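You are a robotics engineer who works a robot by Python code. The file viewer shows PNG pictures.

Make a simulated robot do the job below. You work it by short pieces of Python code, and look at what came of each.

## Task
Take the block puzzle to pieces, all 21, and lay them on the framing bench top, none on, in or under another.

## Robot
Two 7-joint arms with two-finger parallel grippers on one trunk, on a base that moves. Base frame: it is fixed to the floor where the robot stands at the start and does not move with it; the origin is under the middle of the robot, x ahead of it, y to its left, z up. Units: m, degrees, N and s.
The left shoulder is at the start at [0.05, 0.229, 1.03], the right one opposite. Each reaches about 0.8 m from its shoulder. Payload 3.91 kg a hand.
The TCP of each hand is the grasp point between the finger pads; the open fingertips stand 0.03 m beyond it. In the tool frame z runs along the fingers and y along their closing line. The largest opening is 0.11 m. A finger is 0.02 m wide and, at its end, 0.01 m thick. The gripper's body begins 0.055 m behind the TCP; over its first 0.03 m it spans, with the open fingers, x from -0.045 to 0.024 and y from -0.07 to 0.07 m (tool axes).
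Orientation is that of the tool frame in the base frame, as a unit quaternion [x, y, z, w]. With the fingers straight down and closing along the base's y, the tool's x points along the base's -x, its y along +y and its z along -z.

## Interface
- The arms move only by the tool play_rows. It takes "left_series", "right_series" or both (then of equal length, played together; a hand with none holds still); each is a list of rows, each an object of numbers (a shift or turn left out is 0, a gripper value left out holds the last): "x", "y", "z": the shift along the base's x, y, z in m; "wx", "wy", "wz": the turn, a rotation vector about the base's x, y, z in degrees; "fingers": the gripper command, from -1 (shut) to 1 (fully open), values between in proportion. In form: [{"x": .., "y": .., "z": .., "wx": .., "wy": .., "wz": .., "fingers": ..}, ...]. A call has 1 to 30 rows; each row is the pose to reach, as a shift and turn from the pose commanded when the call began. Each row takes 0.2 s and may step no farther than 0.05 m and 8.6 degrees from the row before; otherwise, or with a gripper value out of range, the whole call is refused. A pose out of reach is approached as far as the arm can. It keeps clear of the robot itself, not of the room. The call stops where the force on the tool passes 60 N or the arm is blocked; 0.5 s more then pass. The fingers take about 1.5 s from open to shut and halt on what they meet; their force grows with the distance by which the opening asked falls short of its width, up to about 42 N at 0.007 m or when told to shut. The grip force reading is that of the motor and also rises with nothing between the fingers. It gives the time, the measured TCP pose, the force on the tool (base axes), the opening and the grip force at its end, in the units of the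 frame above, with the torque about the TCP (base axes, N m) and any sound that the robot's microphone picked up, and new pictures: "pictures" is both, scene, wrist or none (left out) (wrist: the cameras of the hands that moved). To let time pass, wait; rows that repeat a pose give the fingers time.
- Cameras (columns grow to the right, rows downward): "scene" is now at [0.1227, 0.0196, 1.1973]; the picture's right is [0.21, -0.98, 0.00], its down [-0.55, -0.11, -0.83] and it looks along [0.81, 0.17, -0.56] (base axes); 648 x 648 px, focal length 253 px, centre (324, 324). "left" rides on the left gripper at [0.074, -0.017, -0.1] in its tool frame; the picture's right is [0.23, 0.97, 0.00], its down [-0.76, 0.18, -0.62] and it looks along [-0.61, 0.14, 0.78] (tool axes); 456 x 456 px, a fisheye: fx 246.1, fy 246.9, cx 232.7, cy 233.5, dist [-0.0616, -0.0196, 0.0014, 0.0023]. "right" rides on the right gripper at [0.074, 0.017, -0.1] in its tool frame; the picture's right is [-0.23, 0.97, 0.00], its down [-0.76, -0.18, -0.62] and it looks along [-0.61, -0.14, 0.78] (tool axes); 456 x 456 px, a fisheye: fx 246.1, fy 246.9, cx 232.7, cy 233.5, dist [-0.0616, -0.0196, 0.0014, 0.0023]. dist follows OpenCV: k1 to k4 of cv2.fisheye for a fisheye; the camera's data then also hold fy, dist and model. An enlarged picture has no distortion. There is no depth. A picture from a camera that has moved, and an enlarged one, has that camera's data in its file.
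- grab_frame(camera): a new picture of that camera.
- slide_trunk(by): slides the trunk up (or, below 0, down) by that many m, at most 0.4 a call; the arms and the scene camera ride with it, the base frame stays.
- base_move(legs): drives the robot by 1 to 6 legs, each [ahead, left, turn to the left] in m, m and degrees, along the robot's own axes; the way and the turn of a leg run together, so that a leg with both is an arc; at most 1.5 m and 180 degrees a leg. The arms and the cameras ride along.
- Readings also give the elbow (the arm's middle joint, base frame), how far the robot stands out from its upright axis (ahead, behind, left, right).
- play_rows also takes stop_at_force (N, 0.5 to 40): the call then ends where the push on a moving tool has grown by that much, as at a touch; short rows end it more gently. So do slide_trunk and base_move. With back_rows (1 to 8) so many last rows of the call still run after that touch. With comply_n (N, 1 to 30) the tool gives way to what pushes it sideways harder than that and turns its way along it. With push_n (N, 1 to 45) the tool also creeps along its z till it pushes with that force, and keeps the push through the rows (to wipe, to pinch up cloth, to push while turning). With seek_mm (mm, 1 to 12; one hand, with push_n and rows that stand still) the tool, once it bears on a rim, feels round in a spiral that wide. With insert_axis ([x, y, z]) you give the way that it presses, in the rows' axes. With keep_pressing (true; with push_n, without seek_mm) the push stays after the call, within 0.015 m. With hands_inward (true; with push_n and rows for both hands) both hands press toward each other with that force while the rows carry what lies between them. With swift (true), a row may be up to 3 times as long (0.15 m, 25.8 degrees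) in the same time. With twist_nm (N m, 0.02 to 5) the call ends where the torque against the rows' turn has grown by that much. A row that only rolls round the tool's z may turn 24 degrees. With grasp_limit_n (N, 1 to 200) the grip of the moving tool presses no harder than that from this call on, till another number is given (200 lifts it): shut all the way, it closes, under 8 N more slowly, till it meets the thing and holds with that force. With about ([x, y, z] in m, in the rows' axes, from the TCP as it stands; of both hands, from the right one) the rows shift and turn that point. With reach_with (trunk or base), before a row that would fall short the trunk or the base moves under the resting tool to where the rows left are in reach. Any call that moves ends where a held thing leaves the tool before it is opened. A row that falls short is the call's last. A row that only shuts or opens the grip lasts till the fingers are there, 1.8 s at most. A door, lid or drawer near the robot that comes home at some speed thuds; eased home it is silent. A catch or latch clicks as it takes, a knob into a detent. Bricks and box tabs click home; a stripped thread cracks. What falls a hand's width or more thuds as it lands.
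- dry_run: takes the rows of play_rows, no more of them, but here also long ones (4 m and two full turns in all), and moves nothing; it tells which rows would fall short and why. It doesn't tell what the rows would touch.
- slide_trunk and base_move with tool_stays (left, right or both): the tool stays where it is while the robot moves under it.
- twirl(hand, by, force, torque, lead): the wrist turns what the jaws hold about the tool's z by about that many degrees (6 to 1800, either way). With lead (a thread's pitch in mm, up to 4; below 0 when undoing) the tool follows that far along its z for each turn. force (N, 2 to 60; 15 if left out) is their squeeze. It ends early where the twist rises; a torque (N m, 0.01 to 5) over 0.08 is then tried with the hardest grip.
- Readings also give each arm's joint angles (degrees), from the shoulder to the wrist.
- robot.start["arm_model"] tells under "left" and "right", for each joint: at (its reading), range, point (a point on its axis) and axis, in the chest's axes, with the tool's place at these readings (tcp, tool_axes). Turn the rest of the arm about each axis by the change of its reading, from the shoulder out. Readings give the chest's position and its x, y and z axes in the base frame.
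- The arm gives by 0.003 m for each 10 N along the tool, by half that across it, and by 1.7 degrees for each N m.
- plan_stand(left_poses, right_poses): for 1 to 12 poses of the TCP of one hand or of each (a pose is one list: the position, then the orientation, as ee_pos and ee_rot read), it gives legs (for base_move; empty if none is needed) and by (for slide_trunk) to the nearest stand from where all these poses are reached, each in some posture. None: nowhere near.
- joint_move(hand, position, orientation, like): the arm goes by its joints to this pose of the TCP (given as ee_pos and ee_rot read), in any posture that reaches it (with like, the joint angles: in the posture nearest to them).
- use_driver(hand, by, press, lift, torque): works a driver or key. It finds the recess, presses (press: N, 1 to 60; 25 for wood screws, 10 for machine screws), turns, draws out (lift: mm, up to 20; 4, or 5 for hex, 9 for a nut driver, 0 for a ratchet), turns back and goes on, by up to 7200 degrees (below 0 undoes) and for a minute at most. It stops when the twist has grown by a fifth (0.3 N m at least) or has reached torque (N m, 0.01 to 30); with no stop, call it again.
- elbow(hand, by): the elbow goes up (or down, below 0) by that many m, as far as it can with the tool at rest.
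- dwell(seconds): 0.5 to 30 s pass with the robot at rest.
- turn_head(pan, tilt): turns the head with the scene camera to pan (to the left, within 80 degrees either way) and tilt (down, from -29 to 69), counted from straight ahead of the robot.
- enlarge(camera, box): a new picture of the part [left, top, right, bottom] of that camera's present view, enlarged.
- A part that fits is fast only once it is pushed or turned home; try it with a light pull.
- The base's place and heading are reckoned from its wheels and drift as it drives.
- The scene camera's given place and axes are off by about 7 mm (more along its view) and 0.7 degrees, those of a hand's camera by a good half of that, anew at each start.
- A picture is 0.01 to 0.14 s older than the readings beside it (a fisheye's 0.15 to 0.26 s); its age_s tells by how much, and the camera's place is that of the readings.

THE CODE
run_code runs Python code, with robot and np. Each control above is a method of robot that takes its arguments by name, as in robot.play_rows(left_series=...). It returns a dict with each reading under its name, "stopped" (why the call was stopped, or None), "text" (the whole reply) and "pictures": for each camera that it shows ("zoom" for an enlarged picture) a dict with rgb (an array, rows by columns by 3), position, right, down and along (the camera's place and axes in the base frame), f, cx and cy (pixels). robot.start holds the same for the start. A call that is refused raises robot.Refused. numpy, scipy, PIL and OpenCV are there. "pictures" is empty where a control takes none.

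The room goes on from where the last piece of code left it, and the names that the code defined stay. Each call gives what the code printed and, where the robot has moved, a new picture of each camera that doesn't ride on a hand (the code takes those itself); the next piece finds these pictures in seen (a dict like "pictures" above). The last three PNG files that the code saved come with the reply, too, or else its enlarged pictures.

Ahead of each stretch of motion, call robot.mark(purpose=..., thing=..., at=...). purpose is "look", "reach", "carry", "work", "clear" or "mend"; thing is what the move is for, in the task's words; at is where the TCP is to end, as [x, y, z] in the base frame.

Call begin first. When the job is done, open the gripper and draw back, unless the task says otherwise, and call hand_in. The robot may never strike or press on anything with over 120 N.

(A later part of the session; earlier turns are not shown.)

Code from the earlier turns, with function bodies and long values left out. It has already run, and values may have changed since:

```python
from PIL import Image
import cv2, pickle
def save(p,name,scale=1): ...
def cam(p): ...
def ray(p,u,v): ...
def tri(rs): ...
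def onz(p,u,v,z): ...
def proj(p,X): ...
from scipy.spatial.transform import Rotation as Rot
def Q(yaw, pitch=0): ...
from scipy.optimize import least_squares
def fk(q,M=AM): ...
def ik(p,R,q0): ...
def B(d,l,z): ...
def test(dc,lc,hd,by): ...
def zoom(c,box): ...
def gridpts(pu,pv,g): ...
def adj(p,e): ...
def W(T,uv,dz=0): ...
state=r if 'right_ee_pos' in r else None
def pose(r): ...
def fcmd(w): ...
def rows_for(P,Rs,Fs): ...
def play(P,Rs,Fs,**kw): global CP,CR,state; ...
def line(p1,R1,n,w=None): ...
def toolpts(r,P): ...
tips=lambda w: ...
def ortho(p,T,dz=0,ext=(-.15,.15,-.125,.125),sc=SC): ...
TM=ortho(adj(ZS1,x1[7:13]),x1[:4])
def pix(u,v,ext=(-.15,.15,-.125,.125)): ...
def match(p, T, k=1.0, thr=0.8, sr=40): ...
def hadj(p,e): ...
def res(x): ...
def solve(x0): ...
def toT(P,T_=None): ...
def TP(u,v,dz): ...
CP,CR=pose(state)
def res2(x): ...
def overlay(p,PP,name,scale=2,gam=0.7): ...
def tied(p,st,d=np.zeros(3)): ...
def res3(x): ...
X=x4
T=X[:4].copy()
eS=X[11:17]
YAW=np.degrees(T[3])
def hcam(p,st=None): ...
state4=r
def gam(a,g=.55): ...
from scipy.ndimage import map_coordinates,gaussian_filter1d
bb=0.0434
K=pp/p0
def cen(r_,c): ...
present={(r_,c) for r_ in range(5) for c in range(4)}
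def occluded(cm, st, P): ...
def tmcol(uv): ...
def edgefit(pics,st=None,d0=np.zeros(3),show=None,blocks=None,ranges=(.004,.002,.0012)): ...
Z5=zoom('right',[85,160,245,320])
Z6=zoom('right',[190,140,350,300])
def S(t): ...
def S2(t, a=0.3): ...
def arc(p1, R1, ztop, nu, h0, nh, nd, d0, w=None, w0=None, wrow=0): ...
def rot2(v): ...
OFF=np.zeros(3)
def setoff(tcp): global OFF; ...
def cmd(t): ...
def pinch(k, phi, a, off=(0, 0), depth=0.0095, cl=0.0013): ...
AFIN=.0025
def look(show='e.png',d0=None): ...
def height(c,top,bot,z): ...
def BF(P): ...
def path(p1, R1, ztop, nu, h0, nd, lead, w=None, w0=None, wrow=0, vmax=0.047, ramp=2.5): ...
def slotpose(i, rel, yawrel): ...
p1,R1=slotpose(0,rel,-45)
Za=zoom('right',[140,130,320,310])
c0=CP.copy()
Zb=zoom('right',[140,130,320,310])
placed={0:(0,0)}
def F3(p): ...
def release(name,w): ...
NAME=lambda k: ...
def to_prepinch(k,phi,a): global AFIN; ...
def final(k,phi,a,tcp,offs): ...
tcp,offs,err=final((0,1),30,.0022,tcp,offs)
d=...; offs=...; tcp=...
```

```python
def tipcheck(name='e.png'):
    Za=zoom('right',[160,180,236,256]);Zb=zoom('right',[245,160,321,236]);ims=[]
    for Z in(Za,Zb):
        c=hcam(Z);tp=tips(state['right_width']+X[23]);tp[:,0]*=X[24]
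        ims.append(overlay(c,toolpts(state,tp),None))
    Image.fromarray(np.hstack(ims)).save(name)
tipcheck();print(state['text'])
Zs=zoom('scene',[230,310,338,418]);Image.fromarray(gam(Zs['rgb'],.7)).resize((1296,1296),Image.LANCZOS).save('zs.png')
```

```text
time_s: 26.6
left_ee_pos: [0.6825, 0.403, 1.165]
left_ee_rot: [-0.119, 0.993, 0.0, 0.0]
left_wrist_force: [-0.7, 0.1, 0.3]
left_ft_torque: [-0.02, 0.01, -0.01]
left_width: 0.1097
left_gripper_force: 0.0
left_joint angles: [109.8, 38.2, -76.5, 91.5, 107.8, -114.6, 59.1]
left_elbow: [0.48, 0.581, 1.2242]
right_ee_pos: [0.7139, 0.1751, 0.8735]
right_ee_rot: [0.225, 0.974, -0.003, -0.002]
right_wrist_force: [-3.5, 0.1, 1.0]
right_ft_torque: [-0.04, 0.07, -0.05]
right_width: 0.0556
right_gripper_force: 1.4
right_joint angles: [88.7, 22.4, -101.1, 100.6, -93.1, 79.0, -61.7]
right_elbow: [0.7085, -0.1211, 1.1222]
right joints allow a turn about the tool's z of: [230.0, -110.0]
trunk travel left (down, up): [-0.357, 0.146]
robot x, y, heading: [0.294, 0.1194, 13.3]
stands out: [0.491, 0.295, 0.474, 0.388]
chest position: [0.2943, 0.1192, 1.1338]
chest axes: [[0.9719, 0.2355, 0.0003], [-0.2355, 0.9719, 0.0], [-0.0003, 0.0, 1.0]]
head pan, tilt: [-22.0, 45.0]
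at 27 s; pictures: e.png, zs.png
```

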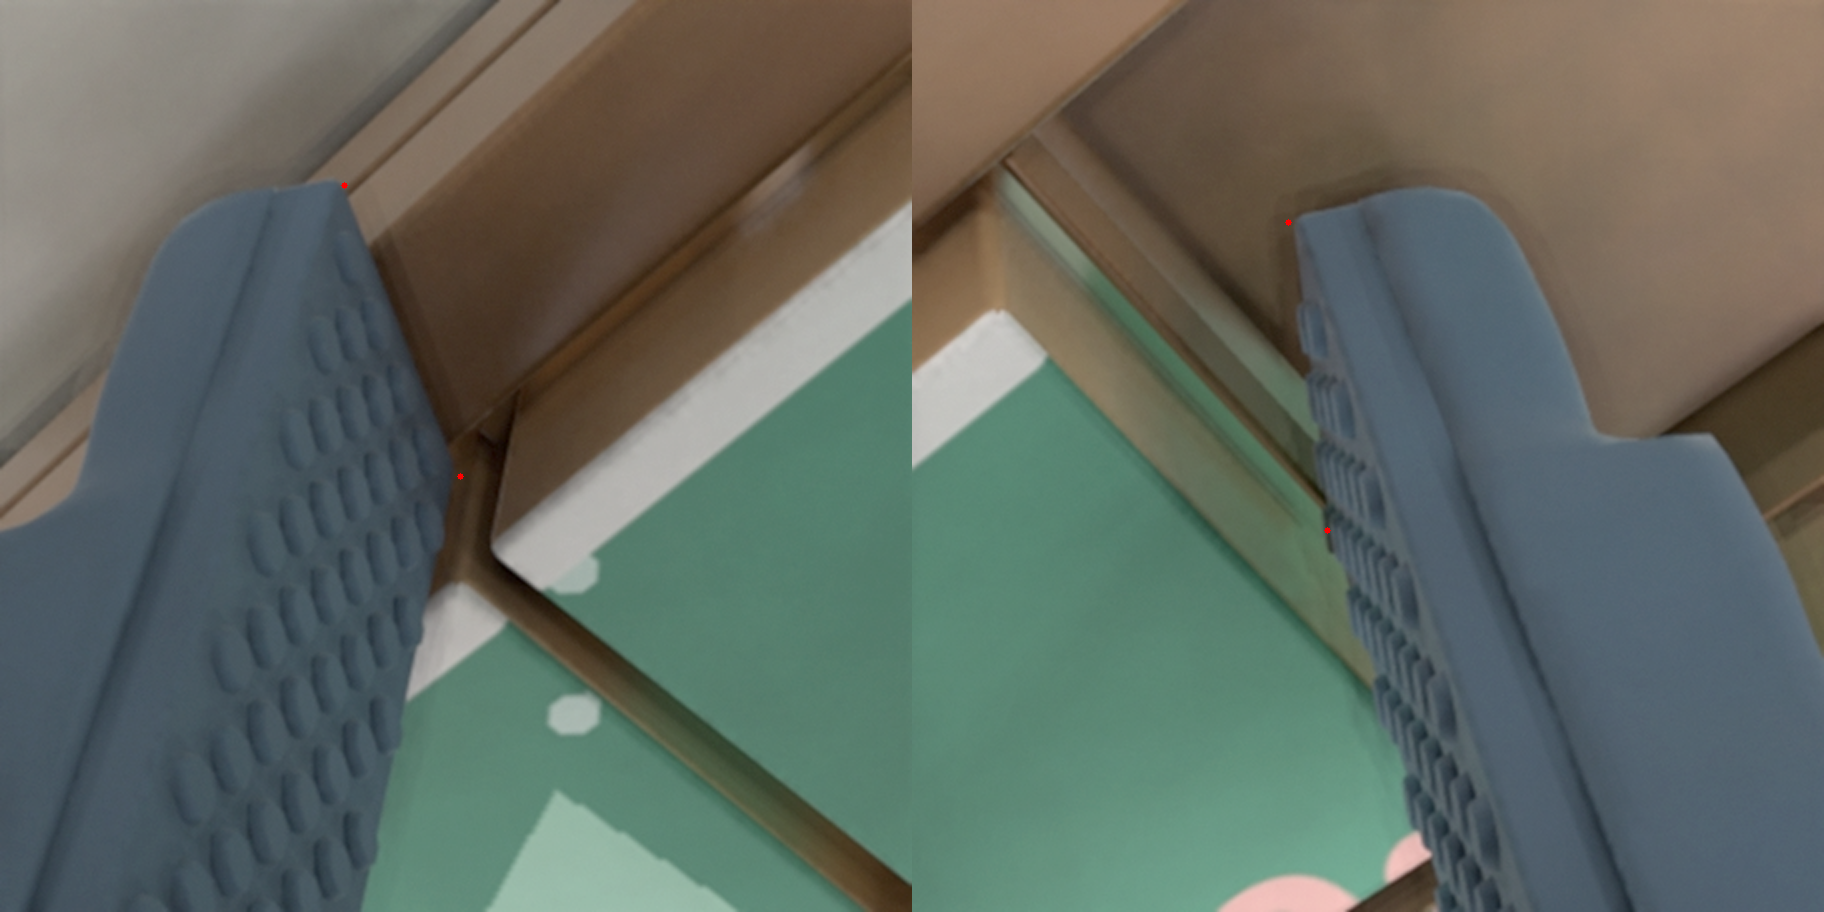

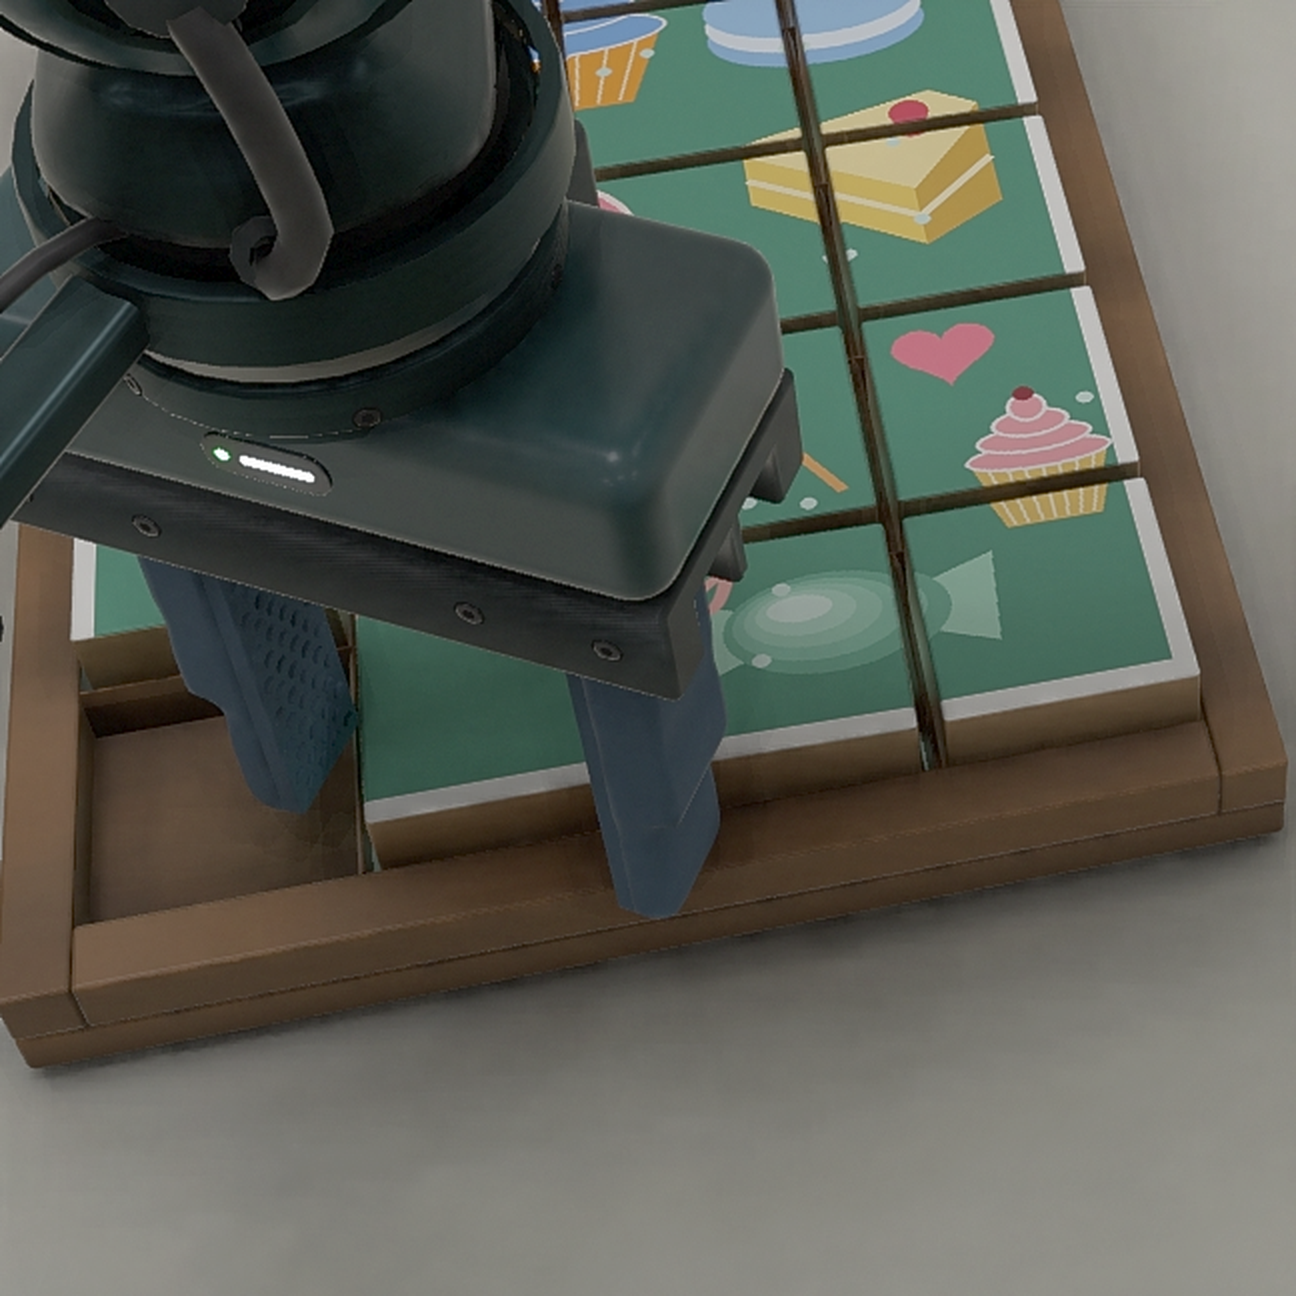

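```python
TMf=np.stack([cv2.GaussianBlur(TM[...,c].astype(np.float32),(0,0),0.8) for c in range(3)],2)
def dense(pics,st=None,d0=np.zeros(3),offs0={},blocks=None,verbose=True,tie=True):
    st=st or state;cms=[hcam(p,st) if tie else p for p in pics];blocks=sorted(blocks or present)
    g=np.arange(-bb/2+.0012,bb/2-.0012,.0004);U,V=np.meshgrid(g,g,indexing='ij');L=np.stack([U.ravel(),V.ravel()],1)
    items=[]
    for k in blocks:
        uv=cen(*k)+L;x,y=pix(uv[:,0]/K,uv[:,1]/K)
        t=np.stack([map_coordinates(TMf[...,c],[y,x],order=1) for c in range(3)],1)
        gm=np.hypot(*np.gradient(t[:,0].reshape(U.shape)));keep=cv2.dilate((gm>5).astype(np.uint8),np.ones((5,5))).ravel()>0
        for cm in cms:
            P=W(T,uv+d0[:2],d0[2]);q=proj(cm,P)
            ok=keep&(q.min(1)>6)&(q.max(1)<cm['rgb'].shape[0]-6)&((P-cm['position'])@cm['along']>.02)
            if tie: ok&=~occluded(cm,st,P)
            if ok.sum()>150:
                res_mm=np.linalg.norm(P[ok].mean(0)-cm['position'])/cm['f']*1000
                items.append((k,cm,cv2.GaussianBlur(cm['rgb'][...,0].astype(np.float32),(0,0),max(.5,.3/res_mm)),L[ok],t[ok,0]))
    ks=sorted({i[0] for i in items})
    def f(x):
        o=[]
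        for k,cm,im,l,t in items:
            a=x[3+3*ks.index(k):6+3*ks.index(k)]
            q=proj(cm,W(T,cen(*k)+l+x[:2]+a[:2]+a[2]*np.stack([-l[:,1],l[:,0]],1),x[2]))-.5
            v=map_coordinates(im,[q[:,1],q[:,0]],order=1,mode='nearest')
            A=np.stack([v,np.ones(len(v)),l[:,0],l[:,1]],1);o.append((A@np.linalg.lstsq(A,t,rcond=None)[0]-t)/40)
        return np.concatenate(o+[(x[3:].reshape(-1,3)/[.0004,.0004,.008]).ravel(),[x[2]/.004]])
    x0=np.r_[d0,np.concatenate([np.r_[offs0.get(k,(0,0)),0] for k in ks])]
    s=least_squares(lambda y:f(y/1000),x0*1000,diff_step=None,jac='3-point',max_nfev=20);x=s.x/1000
    sd=np.sqrt(np.diag(np.linalg.inv(s.jac.T@s.jac)))[:3]
    tcp=toT(pose(st)[0])[0]-x[:3];of={k:x[3+3*i:5+3*i] for i,k in enumerate(ks)}
    if verbose: print('dense: tray at',np.round(x[:3]*1000,2),'sd',np.round(sd,2),'TCP',np.round(tcp*1000,1),'rms',round(np.sqrt(np.mean(s.fun**2))*40,1),{k:list(np.round(x[3+3*i:6+3*i]*[1000,1000,57.3],1)) for i,k in enumerate(ks)})
    return tcp,x[:3],of
Zw=[zoom('right',b) for b in ([70,170,220,320],[170,150,320,300],[250,120,400,270])]
t1,d1,o1=edgefit(Zw,d0=d,show='e.png')
_=dense(Zw,d0=d1,offs0=o1)
pr0=present|{(0,0)}
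t1,d1,o1=edgefit([Z5,Z6],state4,blocks=pr0);_=dense([Z5,Z6],state4,d0=d1,offs0=o1,blocks=pr0)
```

```text
n 57 tray seen at mm [ 1.55  0.42 -0.44] rot 0.04 grow -0.11 med res 0.11 TCP in tray [-110.8   27.4   19.7]
{(0, 1): (33, [0.0, -0.5]), (0, 2): (9, [0.0, 0.1]), (1, 0): (14, [-0.0, -0.0])}
dense: tray at [ 1.37  0.25 -0.29] sd [0.2  0.2  0.09] TCP [-110.6   27.6   19.6] rms 6.2 {(0, 1): [0.2, -0.3, -0.1], (0, 2): [-0.1, 0.4, -1.3], (1, 0): [0.2, -0.3, 0.1], (1, 1): [-0.3, 0.2, 0.0]}
n 83 tray seen at mm [1.   0.2  2.08] rot -0.02 grow 0.06 med res 0.04 TCP in tray [-126.1   23.5   21. ]
{(0, 0): (11, [0.3, -0.0]), (0, 1): (41, [-0.4, 0.1]), (0, 2): (18, [0.4, -0.1]), (0, 3): (13, [-0.3, 0.1])}
dense: tray at [1.16 0.04 2.04] sd [0.21 0.2  0.1 ] TCP [-126.2   23.6   21.1] rms 8.9 {(0, 0): [0.3, -0.1, 0.0], (0, 1): [-0.3, 0.0, 0.1], (0, 2): [0.4, -0.0, -0.1], (0, 3): [-0.3, 0.1, -0.0]}
at 27 s; pictures: none, as the robot has not moved
```

```python
def ed(phi):
    f=np.radians(phi);return np.array([np.cos(f),-np.sin(f),0]),np.array([np.sin(f),np.cos(f),0])
e_,d_=ed(30)
p=CP+rot2(-.0008*e_+.0003*d_)
r=play([p,p],[CR]*2,[None,0.0],grasp_limit_n=8)
def look(show='e.png'):
    Zw=[zoom('right',b) for b in ([70,170,220,320],[170,150,320,300],[250,120,400,270])]
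    d0=toT(pose(state)[0])[0]-(toT(CP)[0]-OFF)
    t1,d1,o1=edgefit(Zw,d0=d0)
    out=dense(Zw,d0=d1,offs0=o1)
    if show: Image.fromarray(gam(zoom('right',[150,150,320,320])['rgb'],.7)).resize((912,912),Image.LANCZOS).save(show)
    return out
tcp,d,offs=look()
```

```text
t 27.7 pos [0.7139 0.1763 0.8747] err mm [-0.6  0.5 -0.4] rot [-0.2   0.16  0.37] F [-2.7, 0.1, -0.4] w 0.0505 g 10.1
n 50 tray seen at mm [1.87 0.56 0.92] rot 0.18 grow -0.08 med res 0.06 TCP in tray [-111.1   28.5   19.6]
{(0, 1): (29, [0.1, -0.1]), (0, 2): (7, [0.0, -0.1]), (1, 0): (14, [-0.1, 0.2])}
dense: tray at [1.92 0.5  0.76] sd [0.21 0.2  0.09] TCP [-111.1   28.5   19.7] rms 6.3 {(0, 1): [0.3, -0.2, -0.2], (0, 2): [0.1, -0.2, -0.4], (1, 0): [-0.0, -0.1, 0.2], (1, 1): [-0.4, 0.4, 0.1]}
at 28 s; pictures: scene, e.png
```

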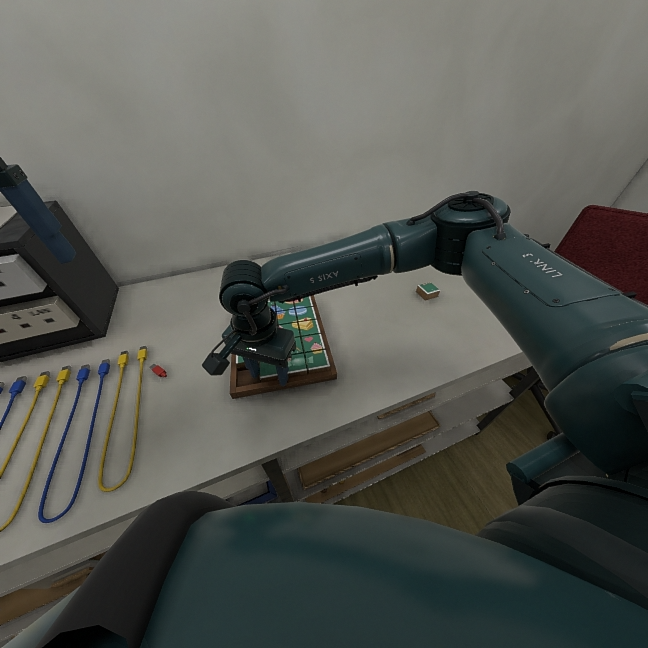

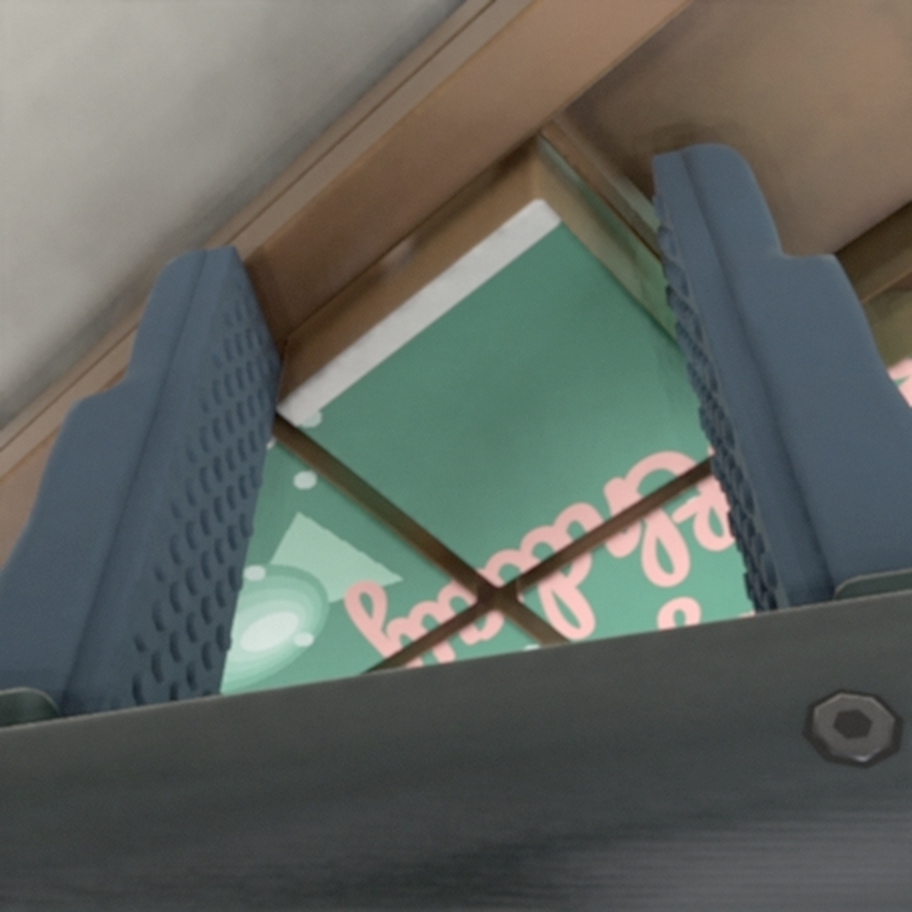

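```python
k=(0,1);rel=np.r_[tcp[:2]-cen(*k)-offs[k],tcp[2]];zpick=CP[2]
p1,R1=slotpose(1,rel,-30)
robot.mark(purpose='carry',thing=NAME(k),at=F3(p1))
r=play([CP+[0,0,z] for z in (.002,.006,.012,.017,.019)],[CR]*5,[None]*5)
Image.fromarray(gam(zoom('right',[150,150,320,320])['rgb'],.7)).resize((912,912),Image.LANCZOS).save('e.png')
Zs=zoom('scene',[230,310,338,418]);Image.fromarray(gam(Zs['rgb'],.7)).resize((972,972),Image.LANCZOS).save('zs.png')
```

```text
t 29.1 pos [0.7129 0.1752 0.8924] err mm [-1.6 -0.6 -1.7] rot [-0.11  0.03  0.01] F [1.1, 0.6, -0.9] w 0.048 g 9.2
at 29 s; pictures: scene, e.png, zs.png
```

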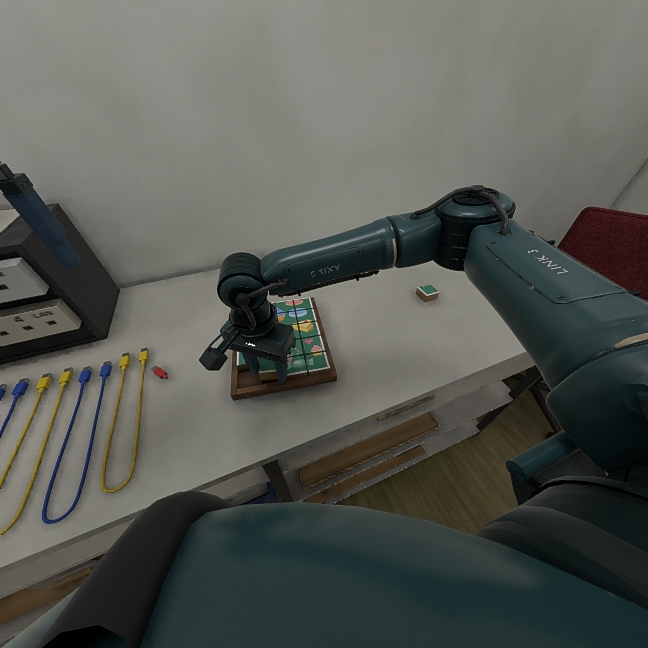

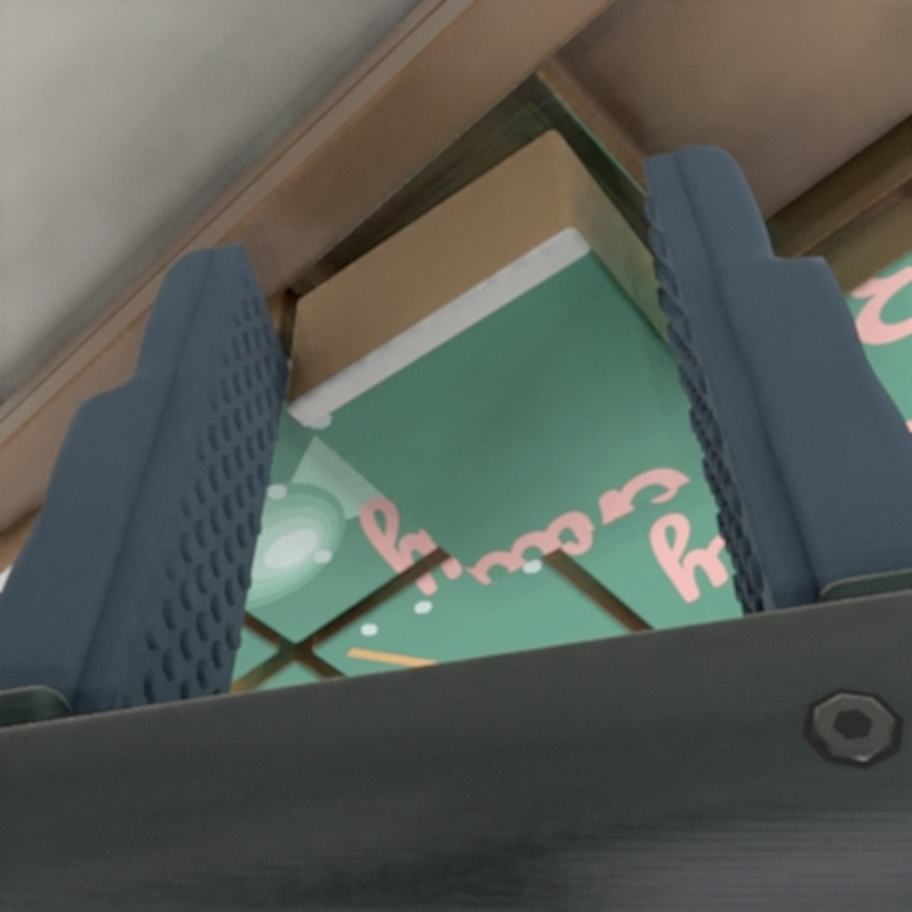

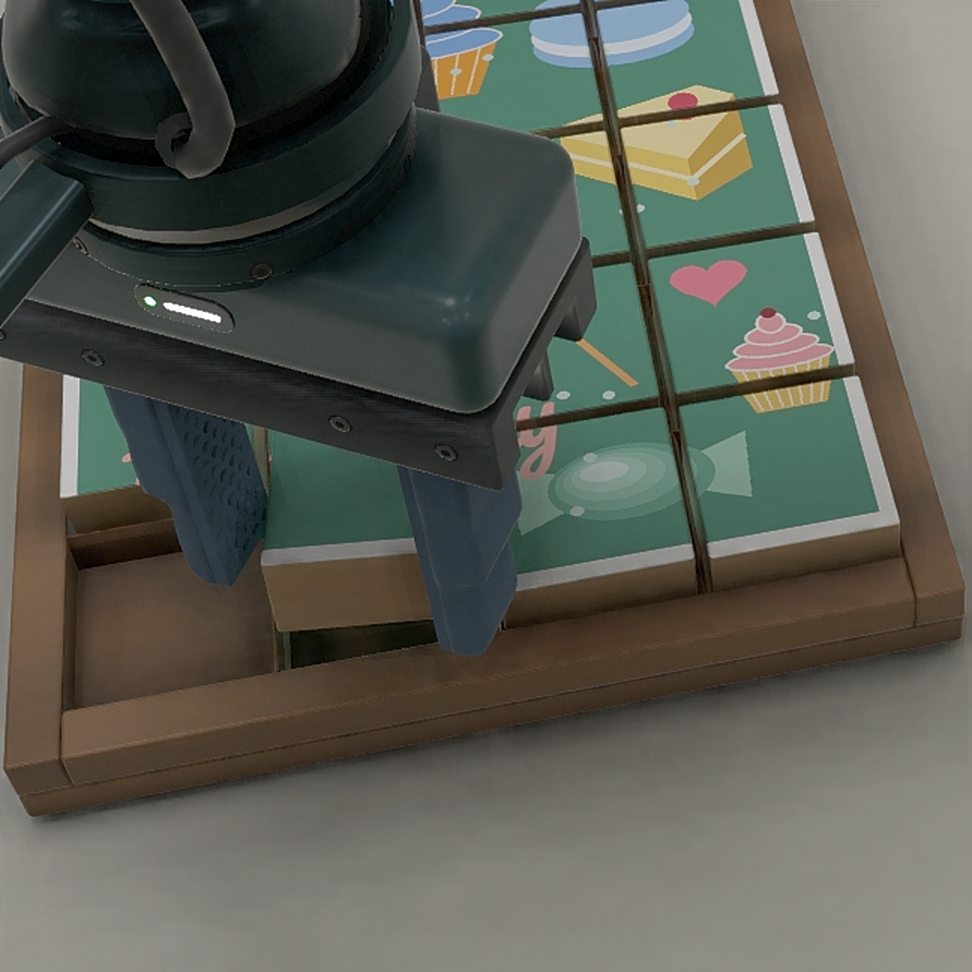

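```python
Zw=[zoom('right',b) for b in ([70,170,220,320],[170,150,320,300],[250,120,400,270])]
Zc=zoom('right',[150,150,320,320]);c=hcam(Zc)
pxs=np.array([(288,405),(573,227),(295,298),(551,130)])/2
loc=np.array([[-bb/2,-bb/2,0],[-bb/2,bb/2,0],[-bb/2,-bb/2,-.0236],[-bb/2,bb/2,-.0236]])
m,R_=pose(state)
def f(x):
    P=Rot.from_rotvec(x[3:]).apply(loc)+x[:3];return np.r_[(proj(c,T[:3]+Rot.from_euler('z',T[3]).apply(P))-pxs).ravel()/.7,x[3:5]/.02,(x[2]-.0185)/.001]
s=least_squares(f,np.r_[cen(0,1),.019,0,0,-.08]);print(s.x[:3]*1000,np.degrees(s.x[3:]),np.round(s.fun,1))
Rb=Rot.from_rotvec(s.x[3:]);print('back right corner',(Rb.apply([bb/2,-bb/2,-.0236])+s.x[:3])*1000,'back left',(Rb.apply([bb/2,bb/2,-.0236])+s.x[:3])*1000,'TCP',toT(m)*1000)
print('scene',np.round(toT([onz(adj(Zs,eS),262/1.5,551/1.5,T[2]+.019),onz(adj(Zs,eS),413/1.5,538/1.5,T[2]+.019)])*1000,1))
Zd=zoom('right',[200,200,300,300]);Image.fromarray(gam(Zd['rgb'],.8)).resize((912,912),Image.LANCZOS).save('e.png')
ZLl=zoom('left',[70,76,150,156]);Image.fromarray(gam(ZLl['rgb'],.7)).resize((912,912),Image.LANCZOS).save('zl.png')
```

```text
[-90.7946  21.0222  15.9682] [ 0.2919  3.8477 -7.0313] [-2.1  0.2  0.2 -0.7  0.9  1.2  1.1 -0.2  0.3  3.4 -2.5]
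back right corner [-73.5369  -2.948   -9.0586] back left [-68.2209  40.1251  -9.0167] TCP [[-110.2575   27.9912   38.201 ]]
scene [[-107.4   45.1   19. ]
 [-110.9   13.2   19. ]]
at 29 s; pictures: e.png, zl.png
```

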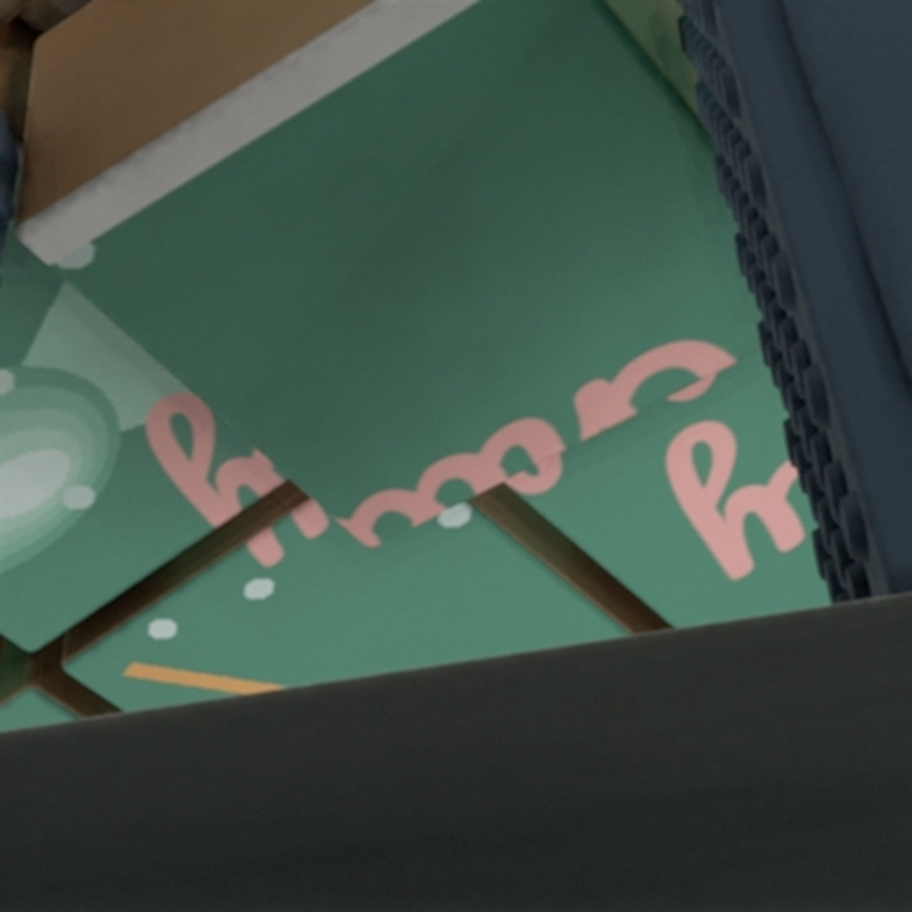

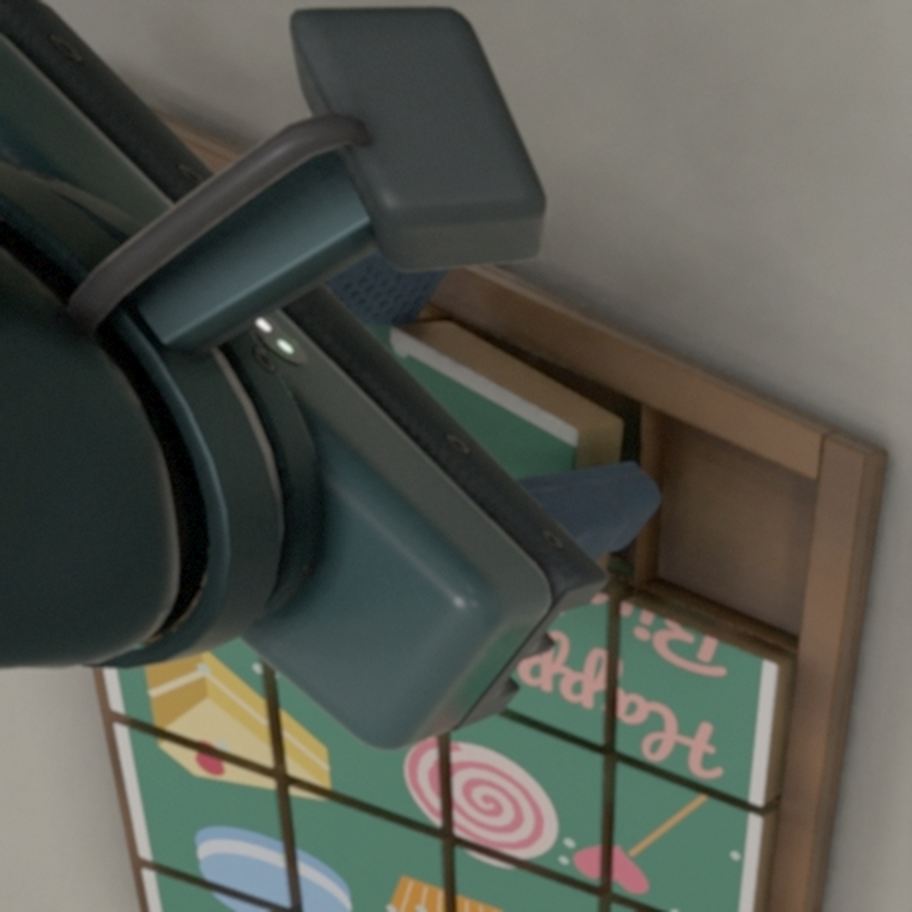

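```python
robot.mark(purpose='mend',thing=NAME(k),at=F3(CP))
Pw=CP+rot2(.009*e_-.024*d_)
P=[];Rs=[]
for a in (2,6,10,13,14):
    Rz=Rot.from_euler('z',a,degrees=True);P.append(Pw+Rz.apply(CP-Pw));Rs.append(Rz*CR)
r=play(P,Rs,[None]*5)
Zc=zoom('right',[150,150,320,320]);Image.fromarray(gam(Zc['rgb'],.7)).resize((912,912),Image.LANCZOS).save('e.png')
Zs=zoom('scene',[230,310,338,418]);Image.fromarray(gam(Zs['rgb'],.7)).resize((972,972),Image.LANCZOS).save('zs.png')
```

```text
t 30.4 pos [0.7069 0.1745 0.8935] err mm [-1.3 -1.2 -0.6] rot [-0.11  0.01  0.31] F [-0.4, -0.8, 0.6] w 0.048 g 8.3
at 30 s; pictures: scene, e.png, zs.png
```

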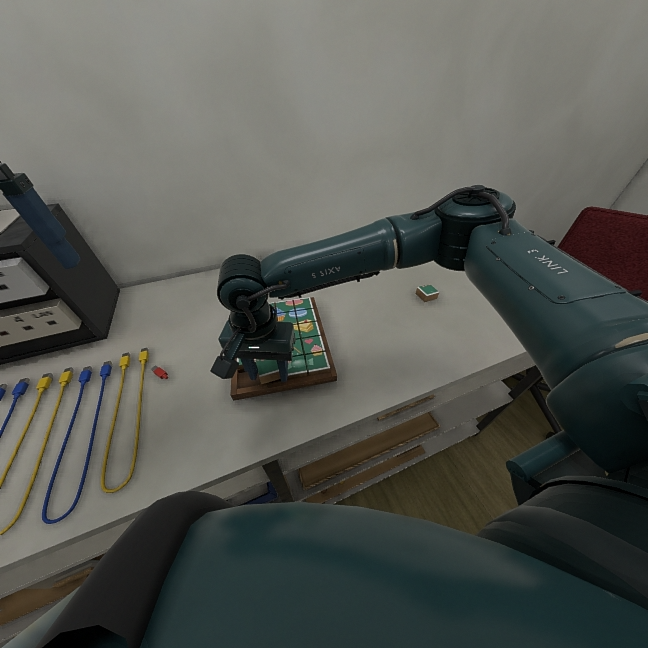

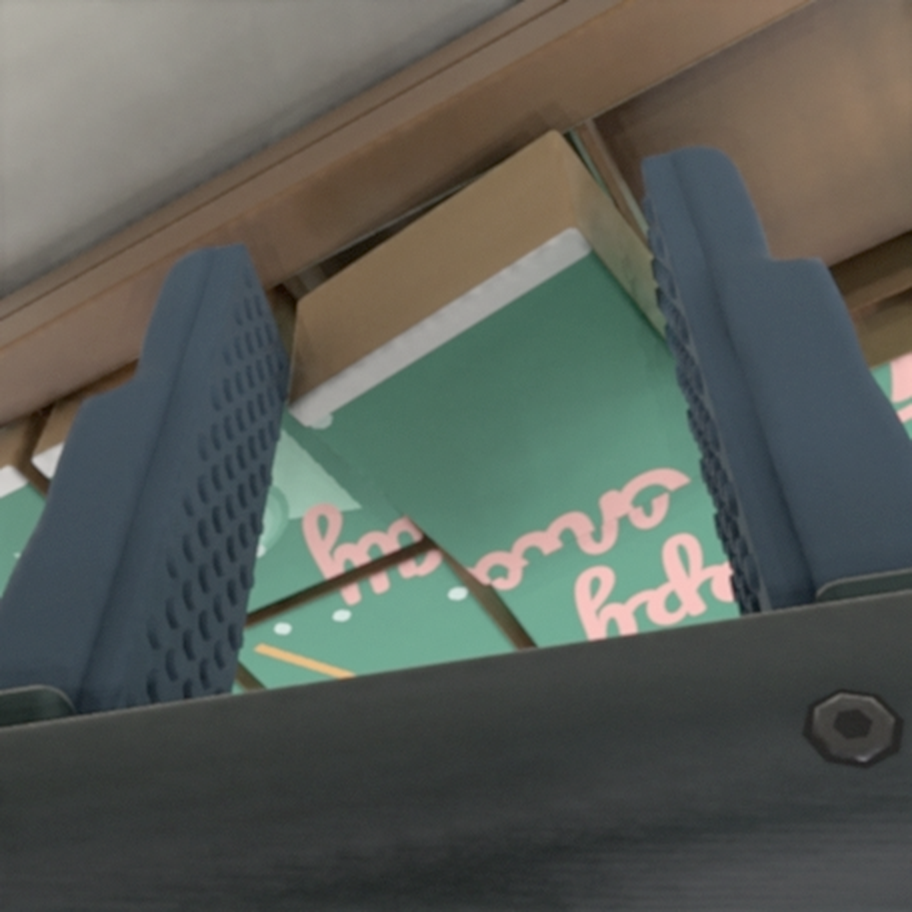

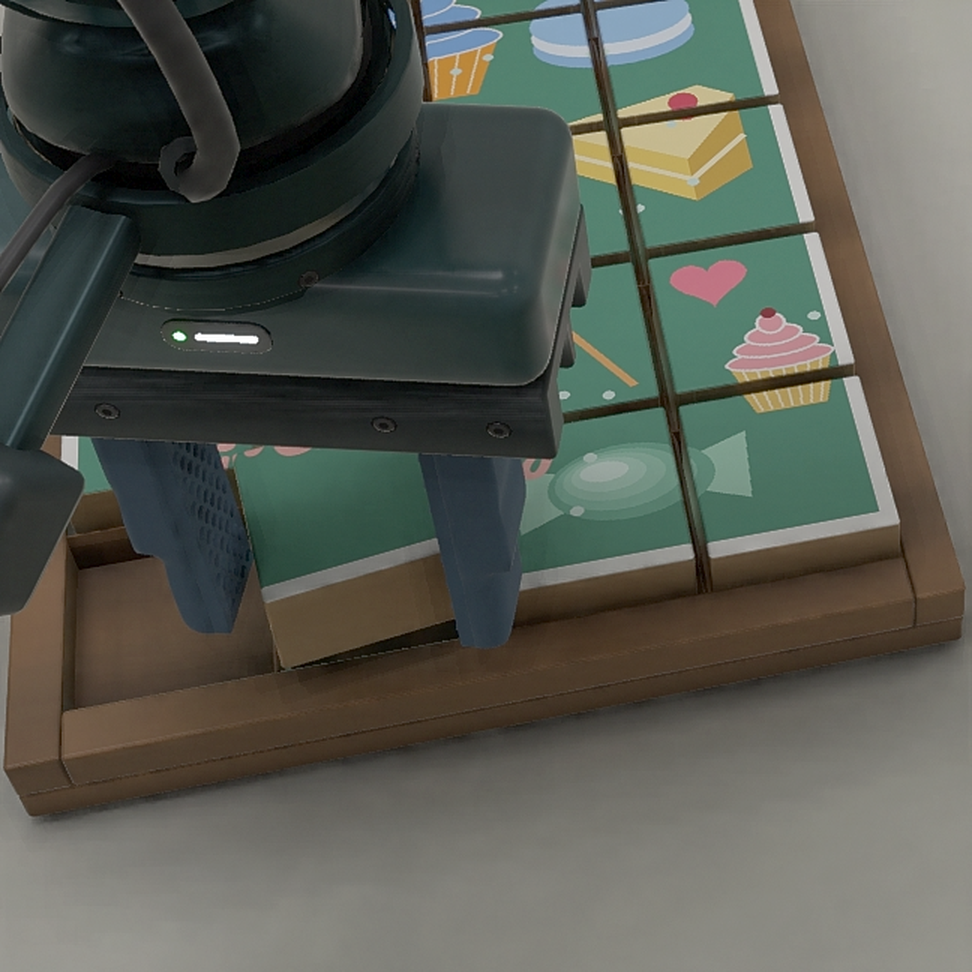

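```python
AFIN=.0011
t_,wid=pinch(k,23.5,.0011,depth=.0104);rel=np.r_[t_[:2]-cen(*k),t_[2]];print(wid,rel)
p1,R1=slotpose(1,rel,-23.5);print(p1,zpick-p1[2])
robot.mark(purpose='carry',thing=NAME(k),at=F3(p1))
r=play(*path(p1+[0,0,.004],R1,zpick+.042,3,2,4,2))
Za=zoom('right',[150,150,320,320])
if not r['stopped']:
    c0=CP.copy()
    r=play([CP-[0,0,z] for z in (.003,.005,.007)],[CR]*3,[None]*3,stop_at_force=2.5)
    print('planned',p1,'from',c0)
Zb=zoom('right',[150,150,320,320])
Image.fromarray(gam(np.hstack([Za['rgb'],Zb['rgb']]),.7)).resize((1824,912),Image.LANCZOS).save('zr.png')
```

```text
0.04780343752857299 [-0.0203  0.0038  0.0196]
[ 0.9111 -0.2037  0.8631] 0.012005169235277613
t 34.1 pos [ 0.9107 -0.2043  0.8667] err mm [-0.4 -0.6 -0.4] rot [-0.09  0.24  0.26] F [0.2, 0.4, 0.4] w 0.0481 g 8.2
STOPPED stopped in row 3 (right hand): the force on the tool changed by as much as was asked; the commanded pose now lies on the row's line, as far along as the tool got
t 35.3 pos [ 0.9106 -0.2037  0.8631] err mm [-0.5  0.   3. ] rot [-0.1   0.12  0.26] F [-0.2, -0.8, 0.9] w 0.0473 g 6.4
planned [ 0.9111 -0.2037  0.8631] from [ 0.9111 -0.2037  0.8671]
at 35 s; pictures: scene, zr.png
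```

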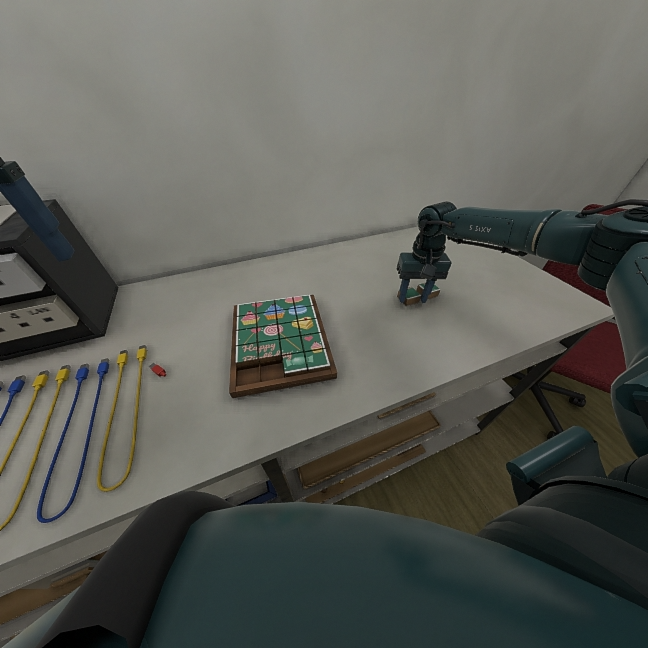

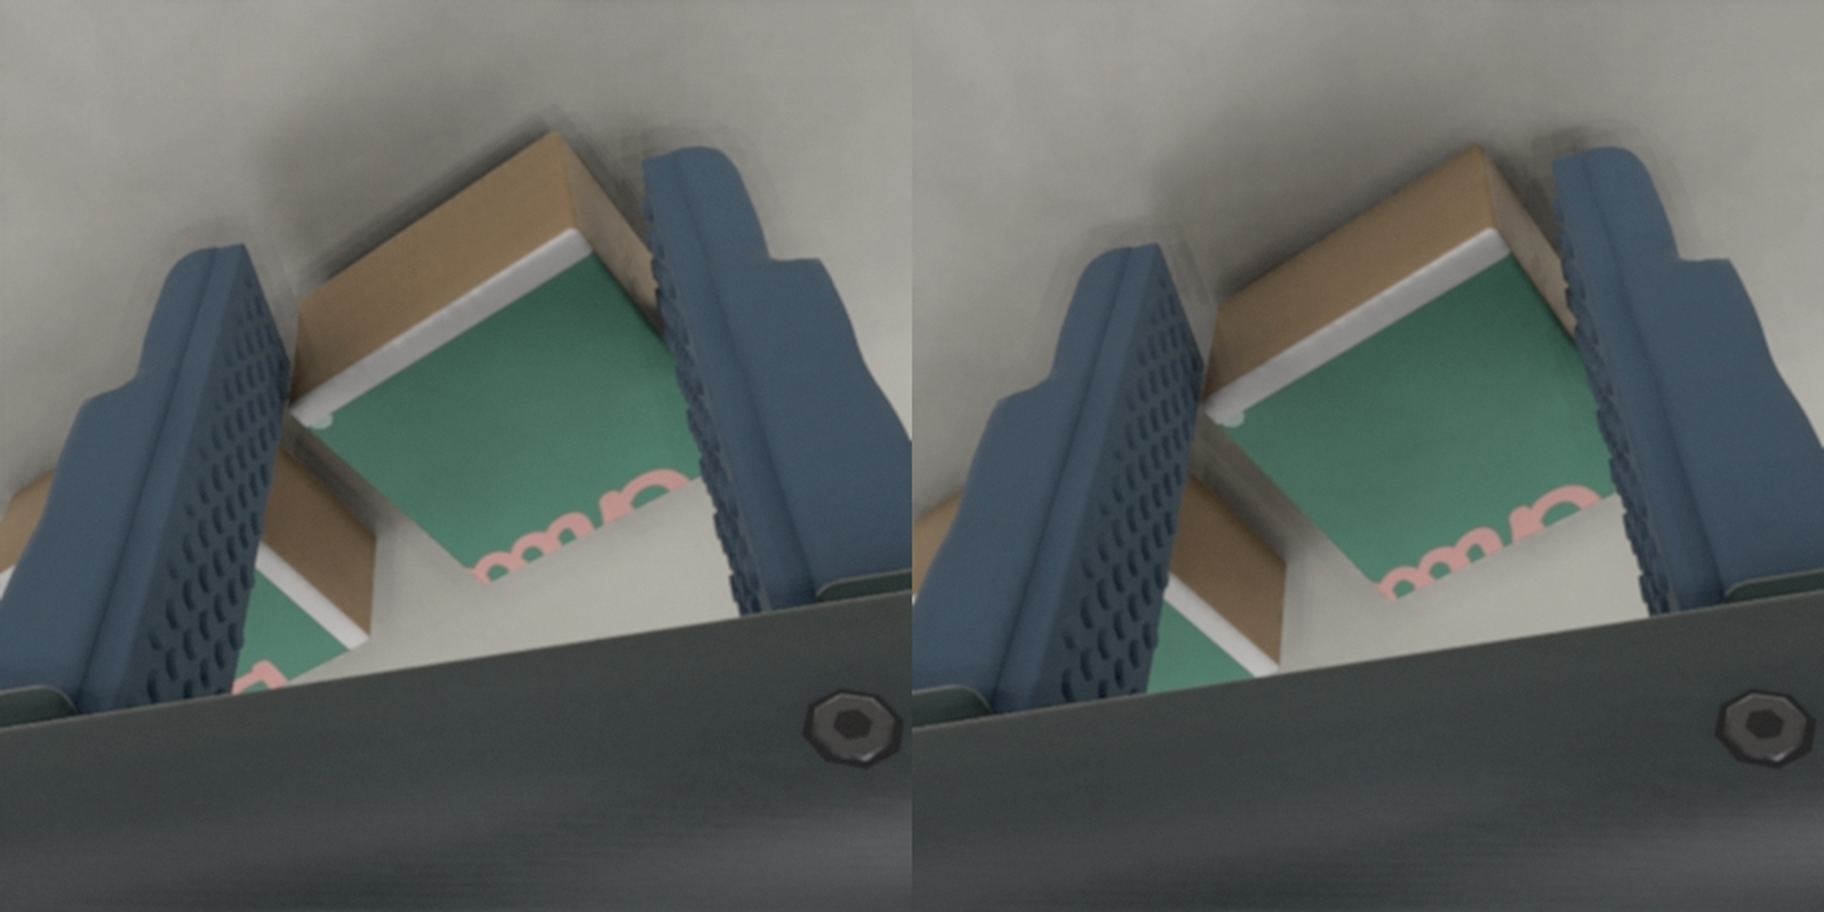

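```python
present.discard((0,1));placed[1]=(0,1)
def geo(k,kind,a=None,off=(0,0),depth=.0098):
    # kind: (side, phi) for a corner pinch (side +1: left face free, -1: right face free), 'v' or 'u' for a grip on two faces
    c=cen(*k)+off
    if kind=='v': return np.r_[c,.03-depth],bb,0.,np.array([1.,0,0]),np.array([0,1.,0])
    if kind=='u': return np.r_[c,.03-depth],bb,-90.,np.array([0,-1.,0]),np.array([1.,0,0])
    s_,phi=kind;f=np.radians(phi);af=AF[phi];a=af if a is None else a
    e=np.array([np.cos(f),-s_*np.sin(f)]);d=np.array([np.sin(f),s_*np.cos(f)])
    P=c+[-bb/2,-s_*bb/2];y=min(bb,(bb*np.sin(f)+af)/np.cos(f));wid=np.array([y,s_*bb])@d
    return np.r_[P+d*wid/2+e*(a-.010),.03-depth],wid,-s_*phi,np.r_[e,0],np.r_[d,0]
AF={45:.0023,20:.0014}
def reach(k,kind):
    pin=not isinstance(kind,str)
    t_,wid,yw,e,d=geo(k,kind,-.003,depth=.0085 if pin else .0095)
    robot.mark(purpose='reach',thing=NAME(k),at=F3(cmd(geo(k,kind)[0])))
    play(*path(cmd(t_),Q(YAW+yw),T[2]+.03+.014,3,1.3,3,1,w=wid+(.0028 if pin else .010),w0=None,wrow=3),grasp_limit_n=200)
    print('wanted',np.round(t_*1000,1))
    return look()
def report(k,kind,tcp,offs):
    t_,wid,yw,e,d=geo(k,kind,None,offs.get(k,(0,0)));dv=tcp-t_
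    err=np.array([dv@e,dv@d,dv[2]])*1000;print('error along e, d, z',np.round(err,2),'width wanted',round(wid*1000,1));return err
def grip(k,kind,tcp,offs,close=True):
    setoff(tcp);t_,wid,yw,e,d=geo(k,kind,None,offs.get(k,(0,0)));p=cmd(t_);R_=Q(YAW+yw)
    if isinstance(kind,str):
        dv=(t_-tcp)@d*d
        if np.linalg.norm(dv)<.0004: play([CP],[CR],[0.0],grasp_limit_n=12)
        else: p=CP+rot2(dv);play([p,p],[R_]*2,[None,0.0],grasp_limit_n=12)
    else:
        P=[CP+(p-CP)*a for a in(.6,.93,1)]
        if close: play(P+[p],[R_]*4,[None]*3+[0.0],grasp_limit_n=8)
        else: play(P,[R_]*3,[None]*3)
    tcp,d_,offs=look();return tcp,offs,report(k,kind,tcp,offs)
release(NAME((0,1)),.056)
k,kind=(0,3),(-1,45)
tcp,d,offs=reach(k,kind)
```

```text
t 35.9 pos [ 0.9106 -0.2036  0.863 ] err mm [ 0.   0.1 -0.1] rot [0. 0. 0.] F [0.5, 0.1, -0.6] w 0.0555 g 0.1
t 38.9 pos [0.7277 0.0677 0.8746] err mm [-1.1  0.2 -1.5] rot [-0.15  0.06 -0.09] F [0.0, -0.3, -0.4] w 0.0645 g 0.0
wanted [-104.   -80.3   21.5]
n 71 tray seen at mm [ 1.91  0.57 -0.71] rot 0.03 grow 0.18 med res 0.04 TCP in tray [-104.7  -80.8   21.1]
{(0, 2): (15, [0.5, -0.2]), (0, 3): (52, [-0.2, 0.1])}
dense: tray at [ 1.47  0.61 -0.03] sd [0.24 0.24 0.13] TCP [-104.2  -80.9   20.4] rms 7.4 {(0, 2): [0.5, -0.4, -0.1], (0, 3): [-0.2, 0.3, -0.2], (1, 3): [-0.3, 0.2, -0.1]}
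at 39 s; pictures: scene, e.png
```

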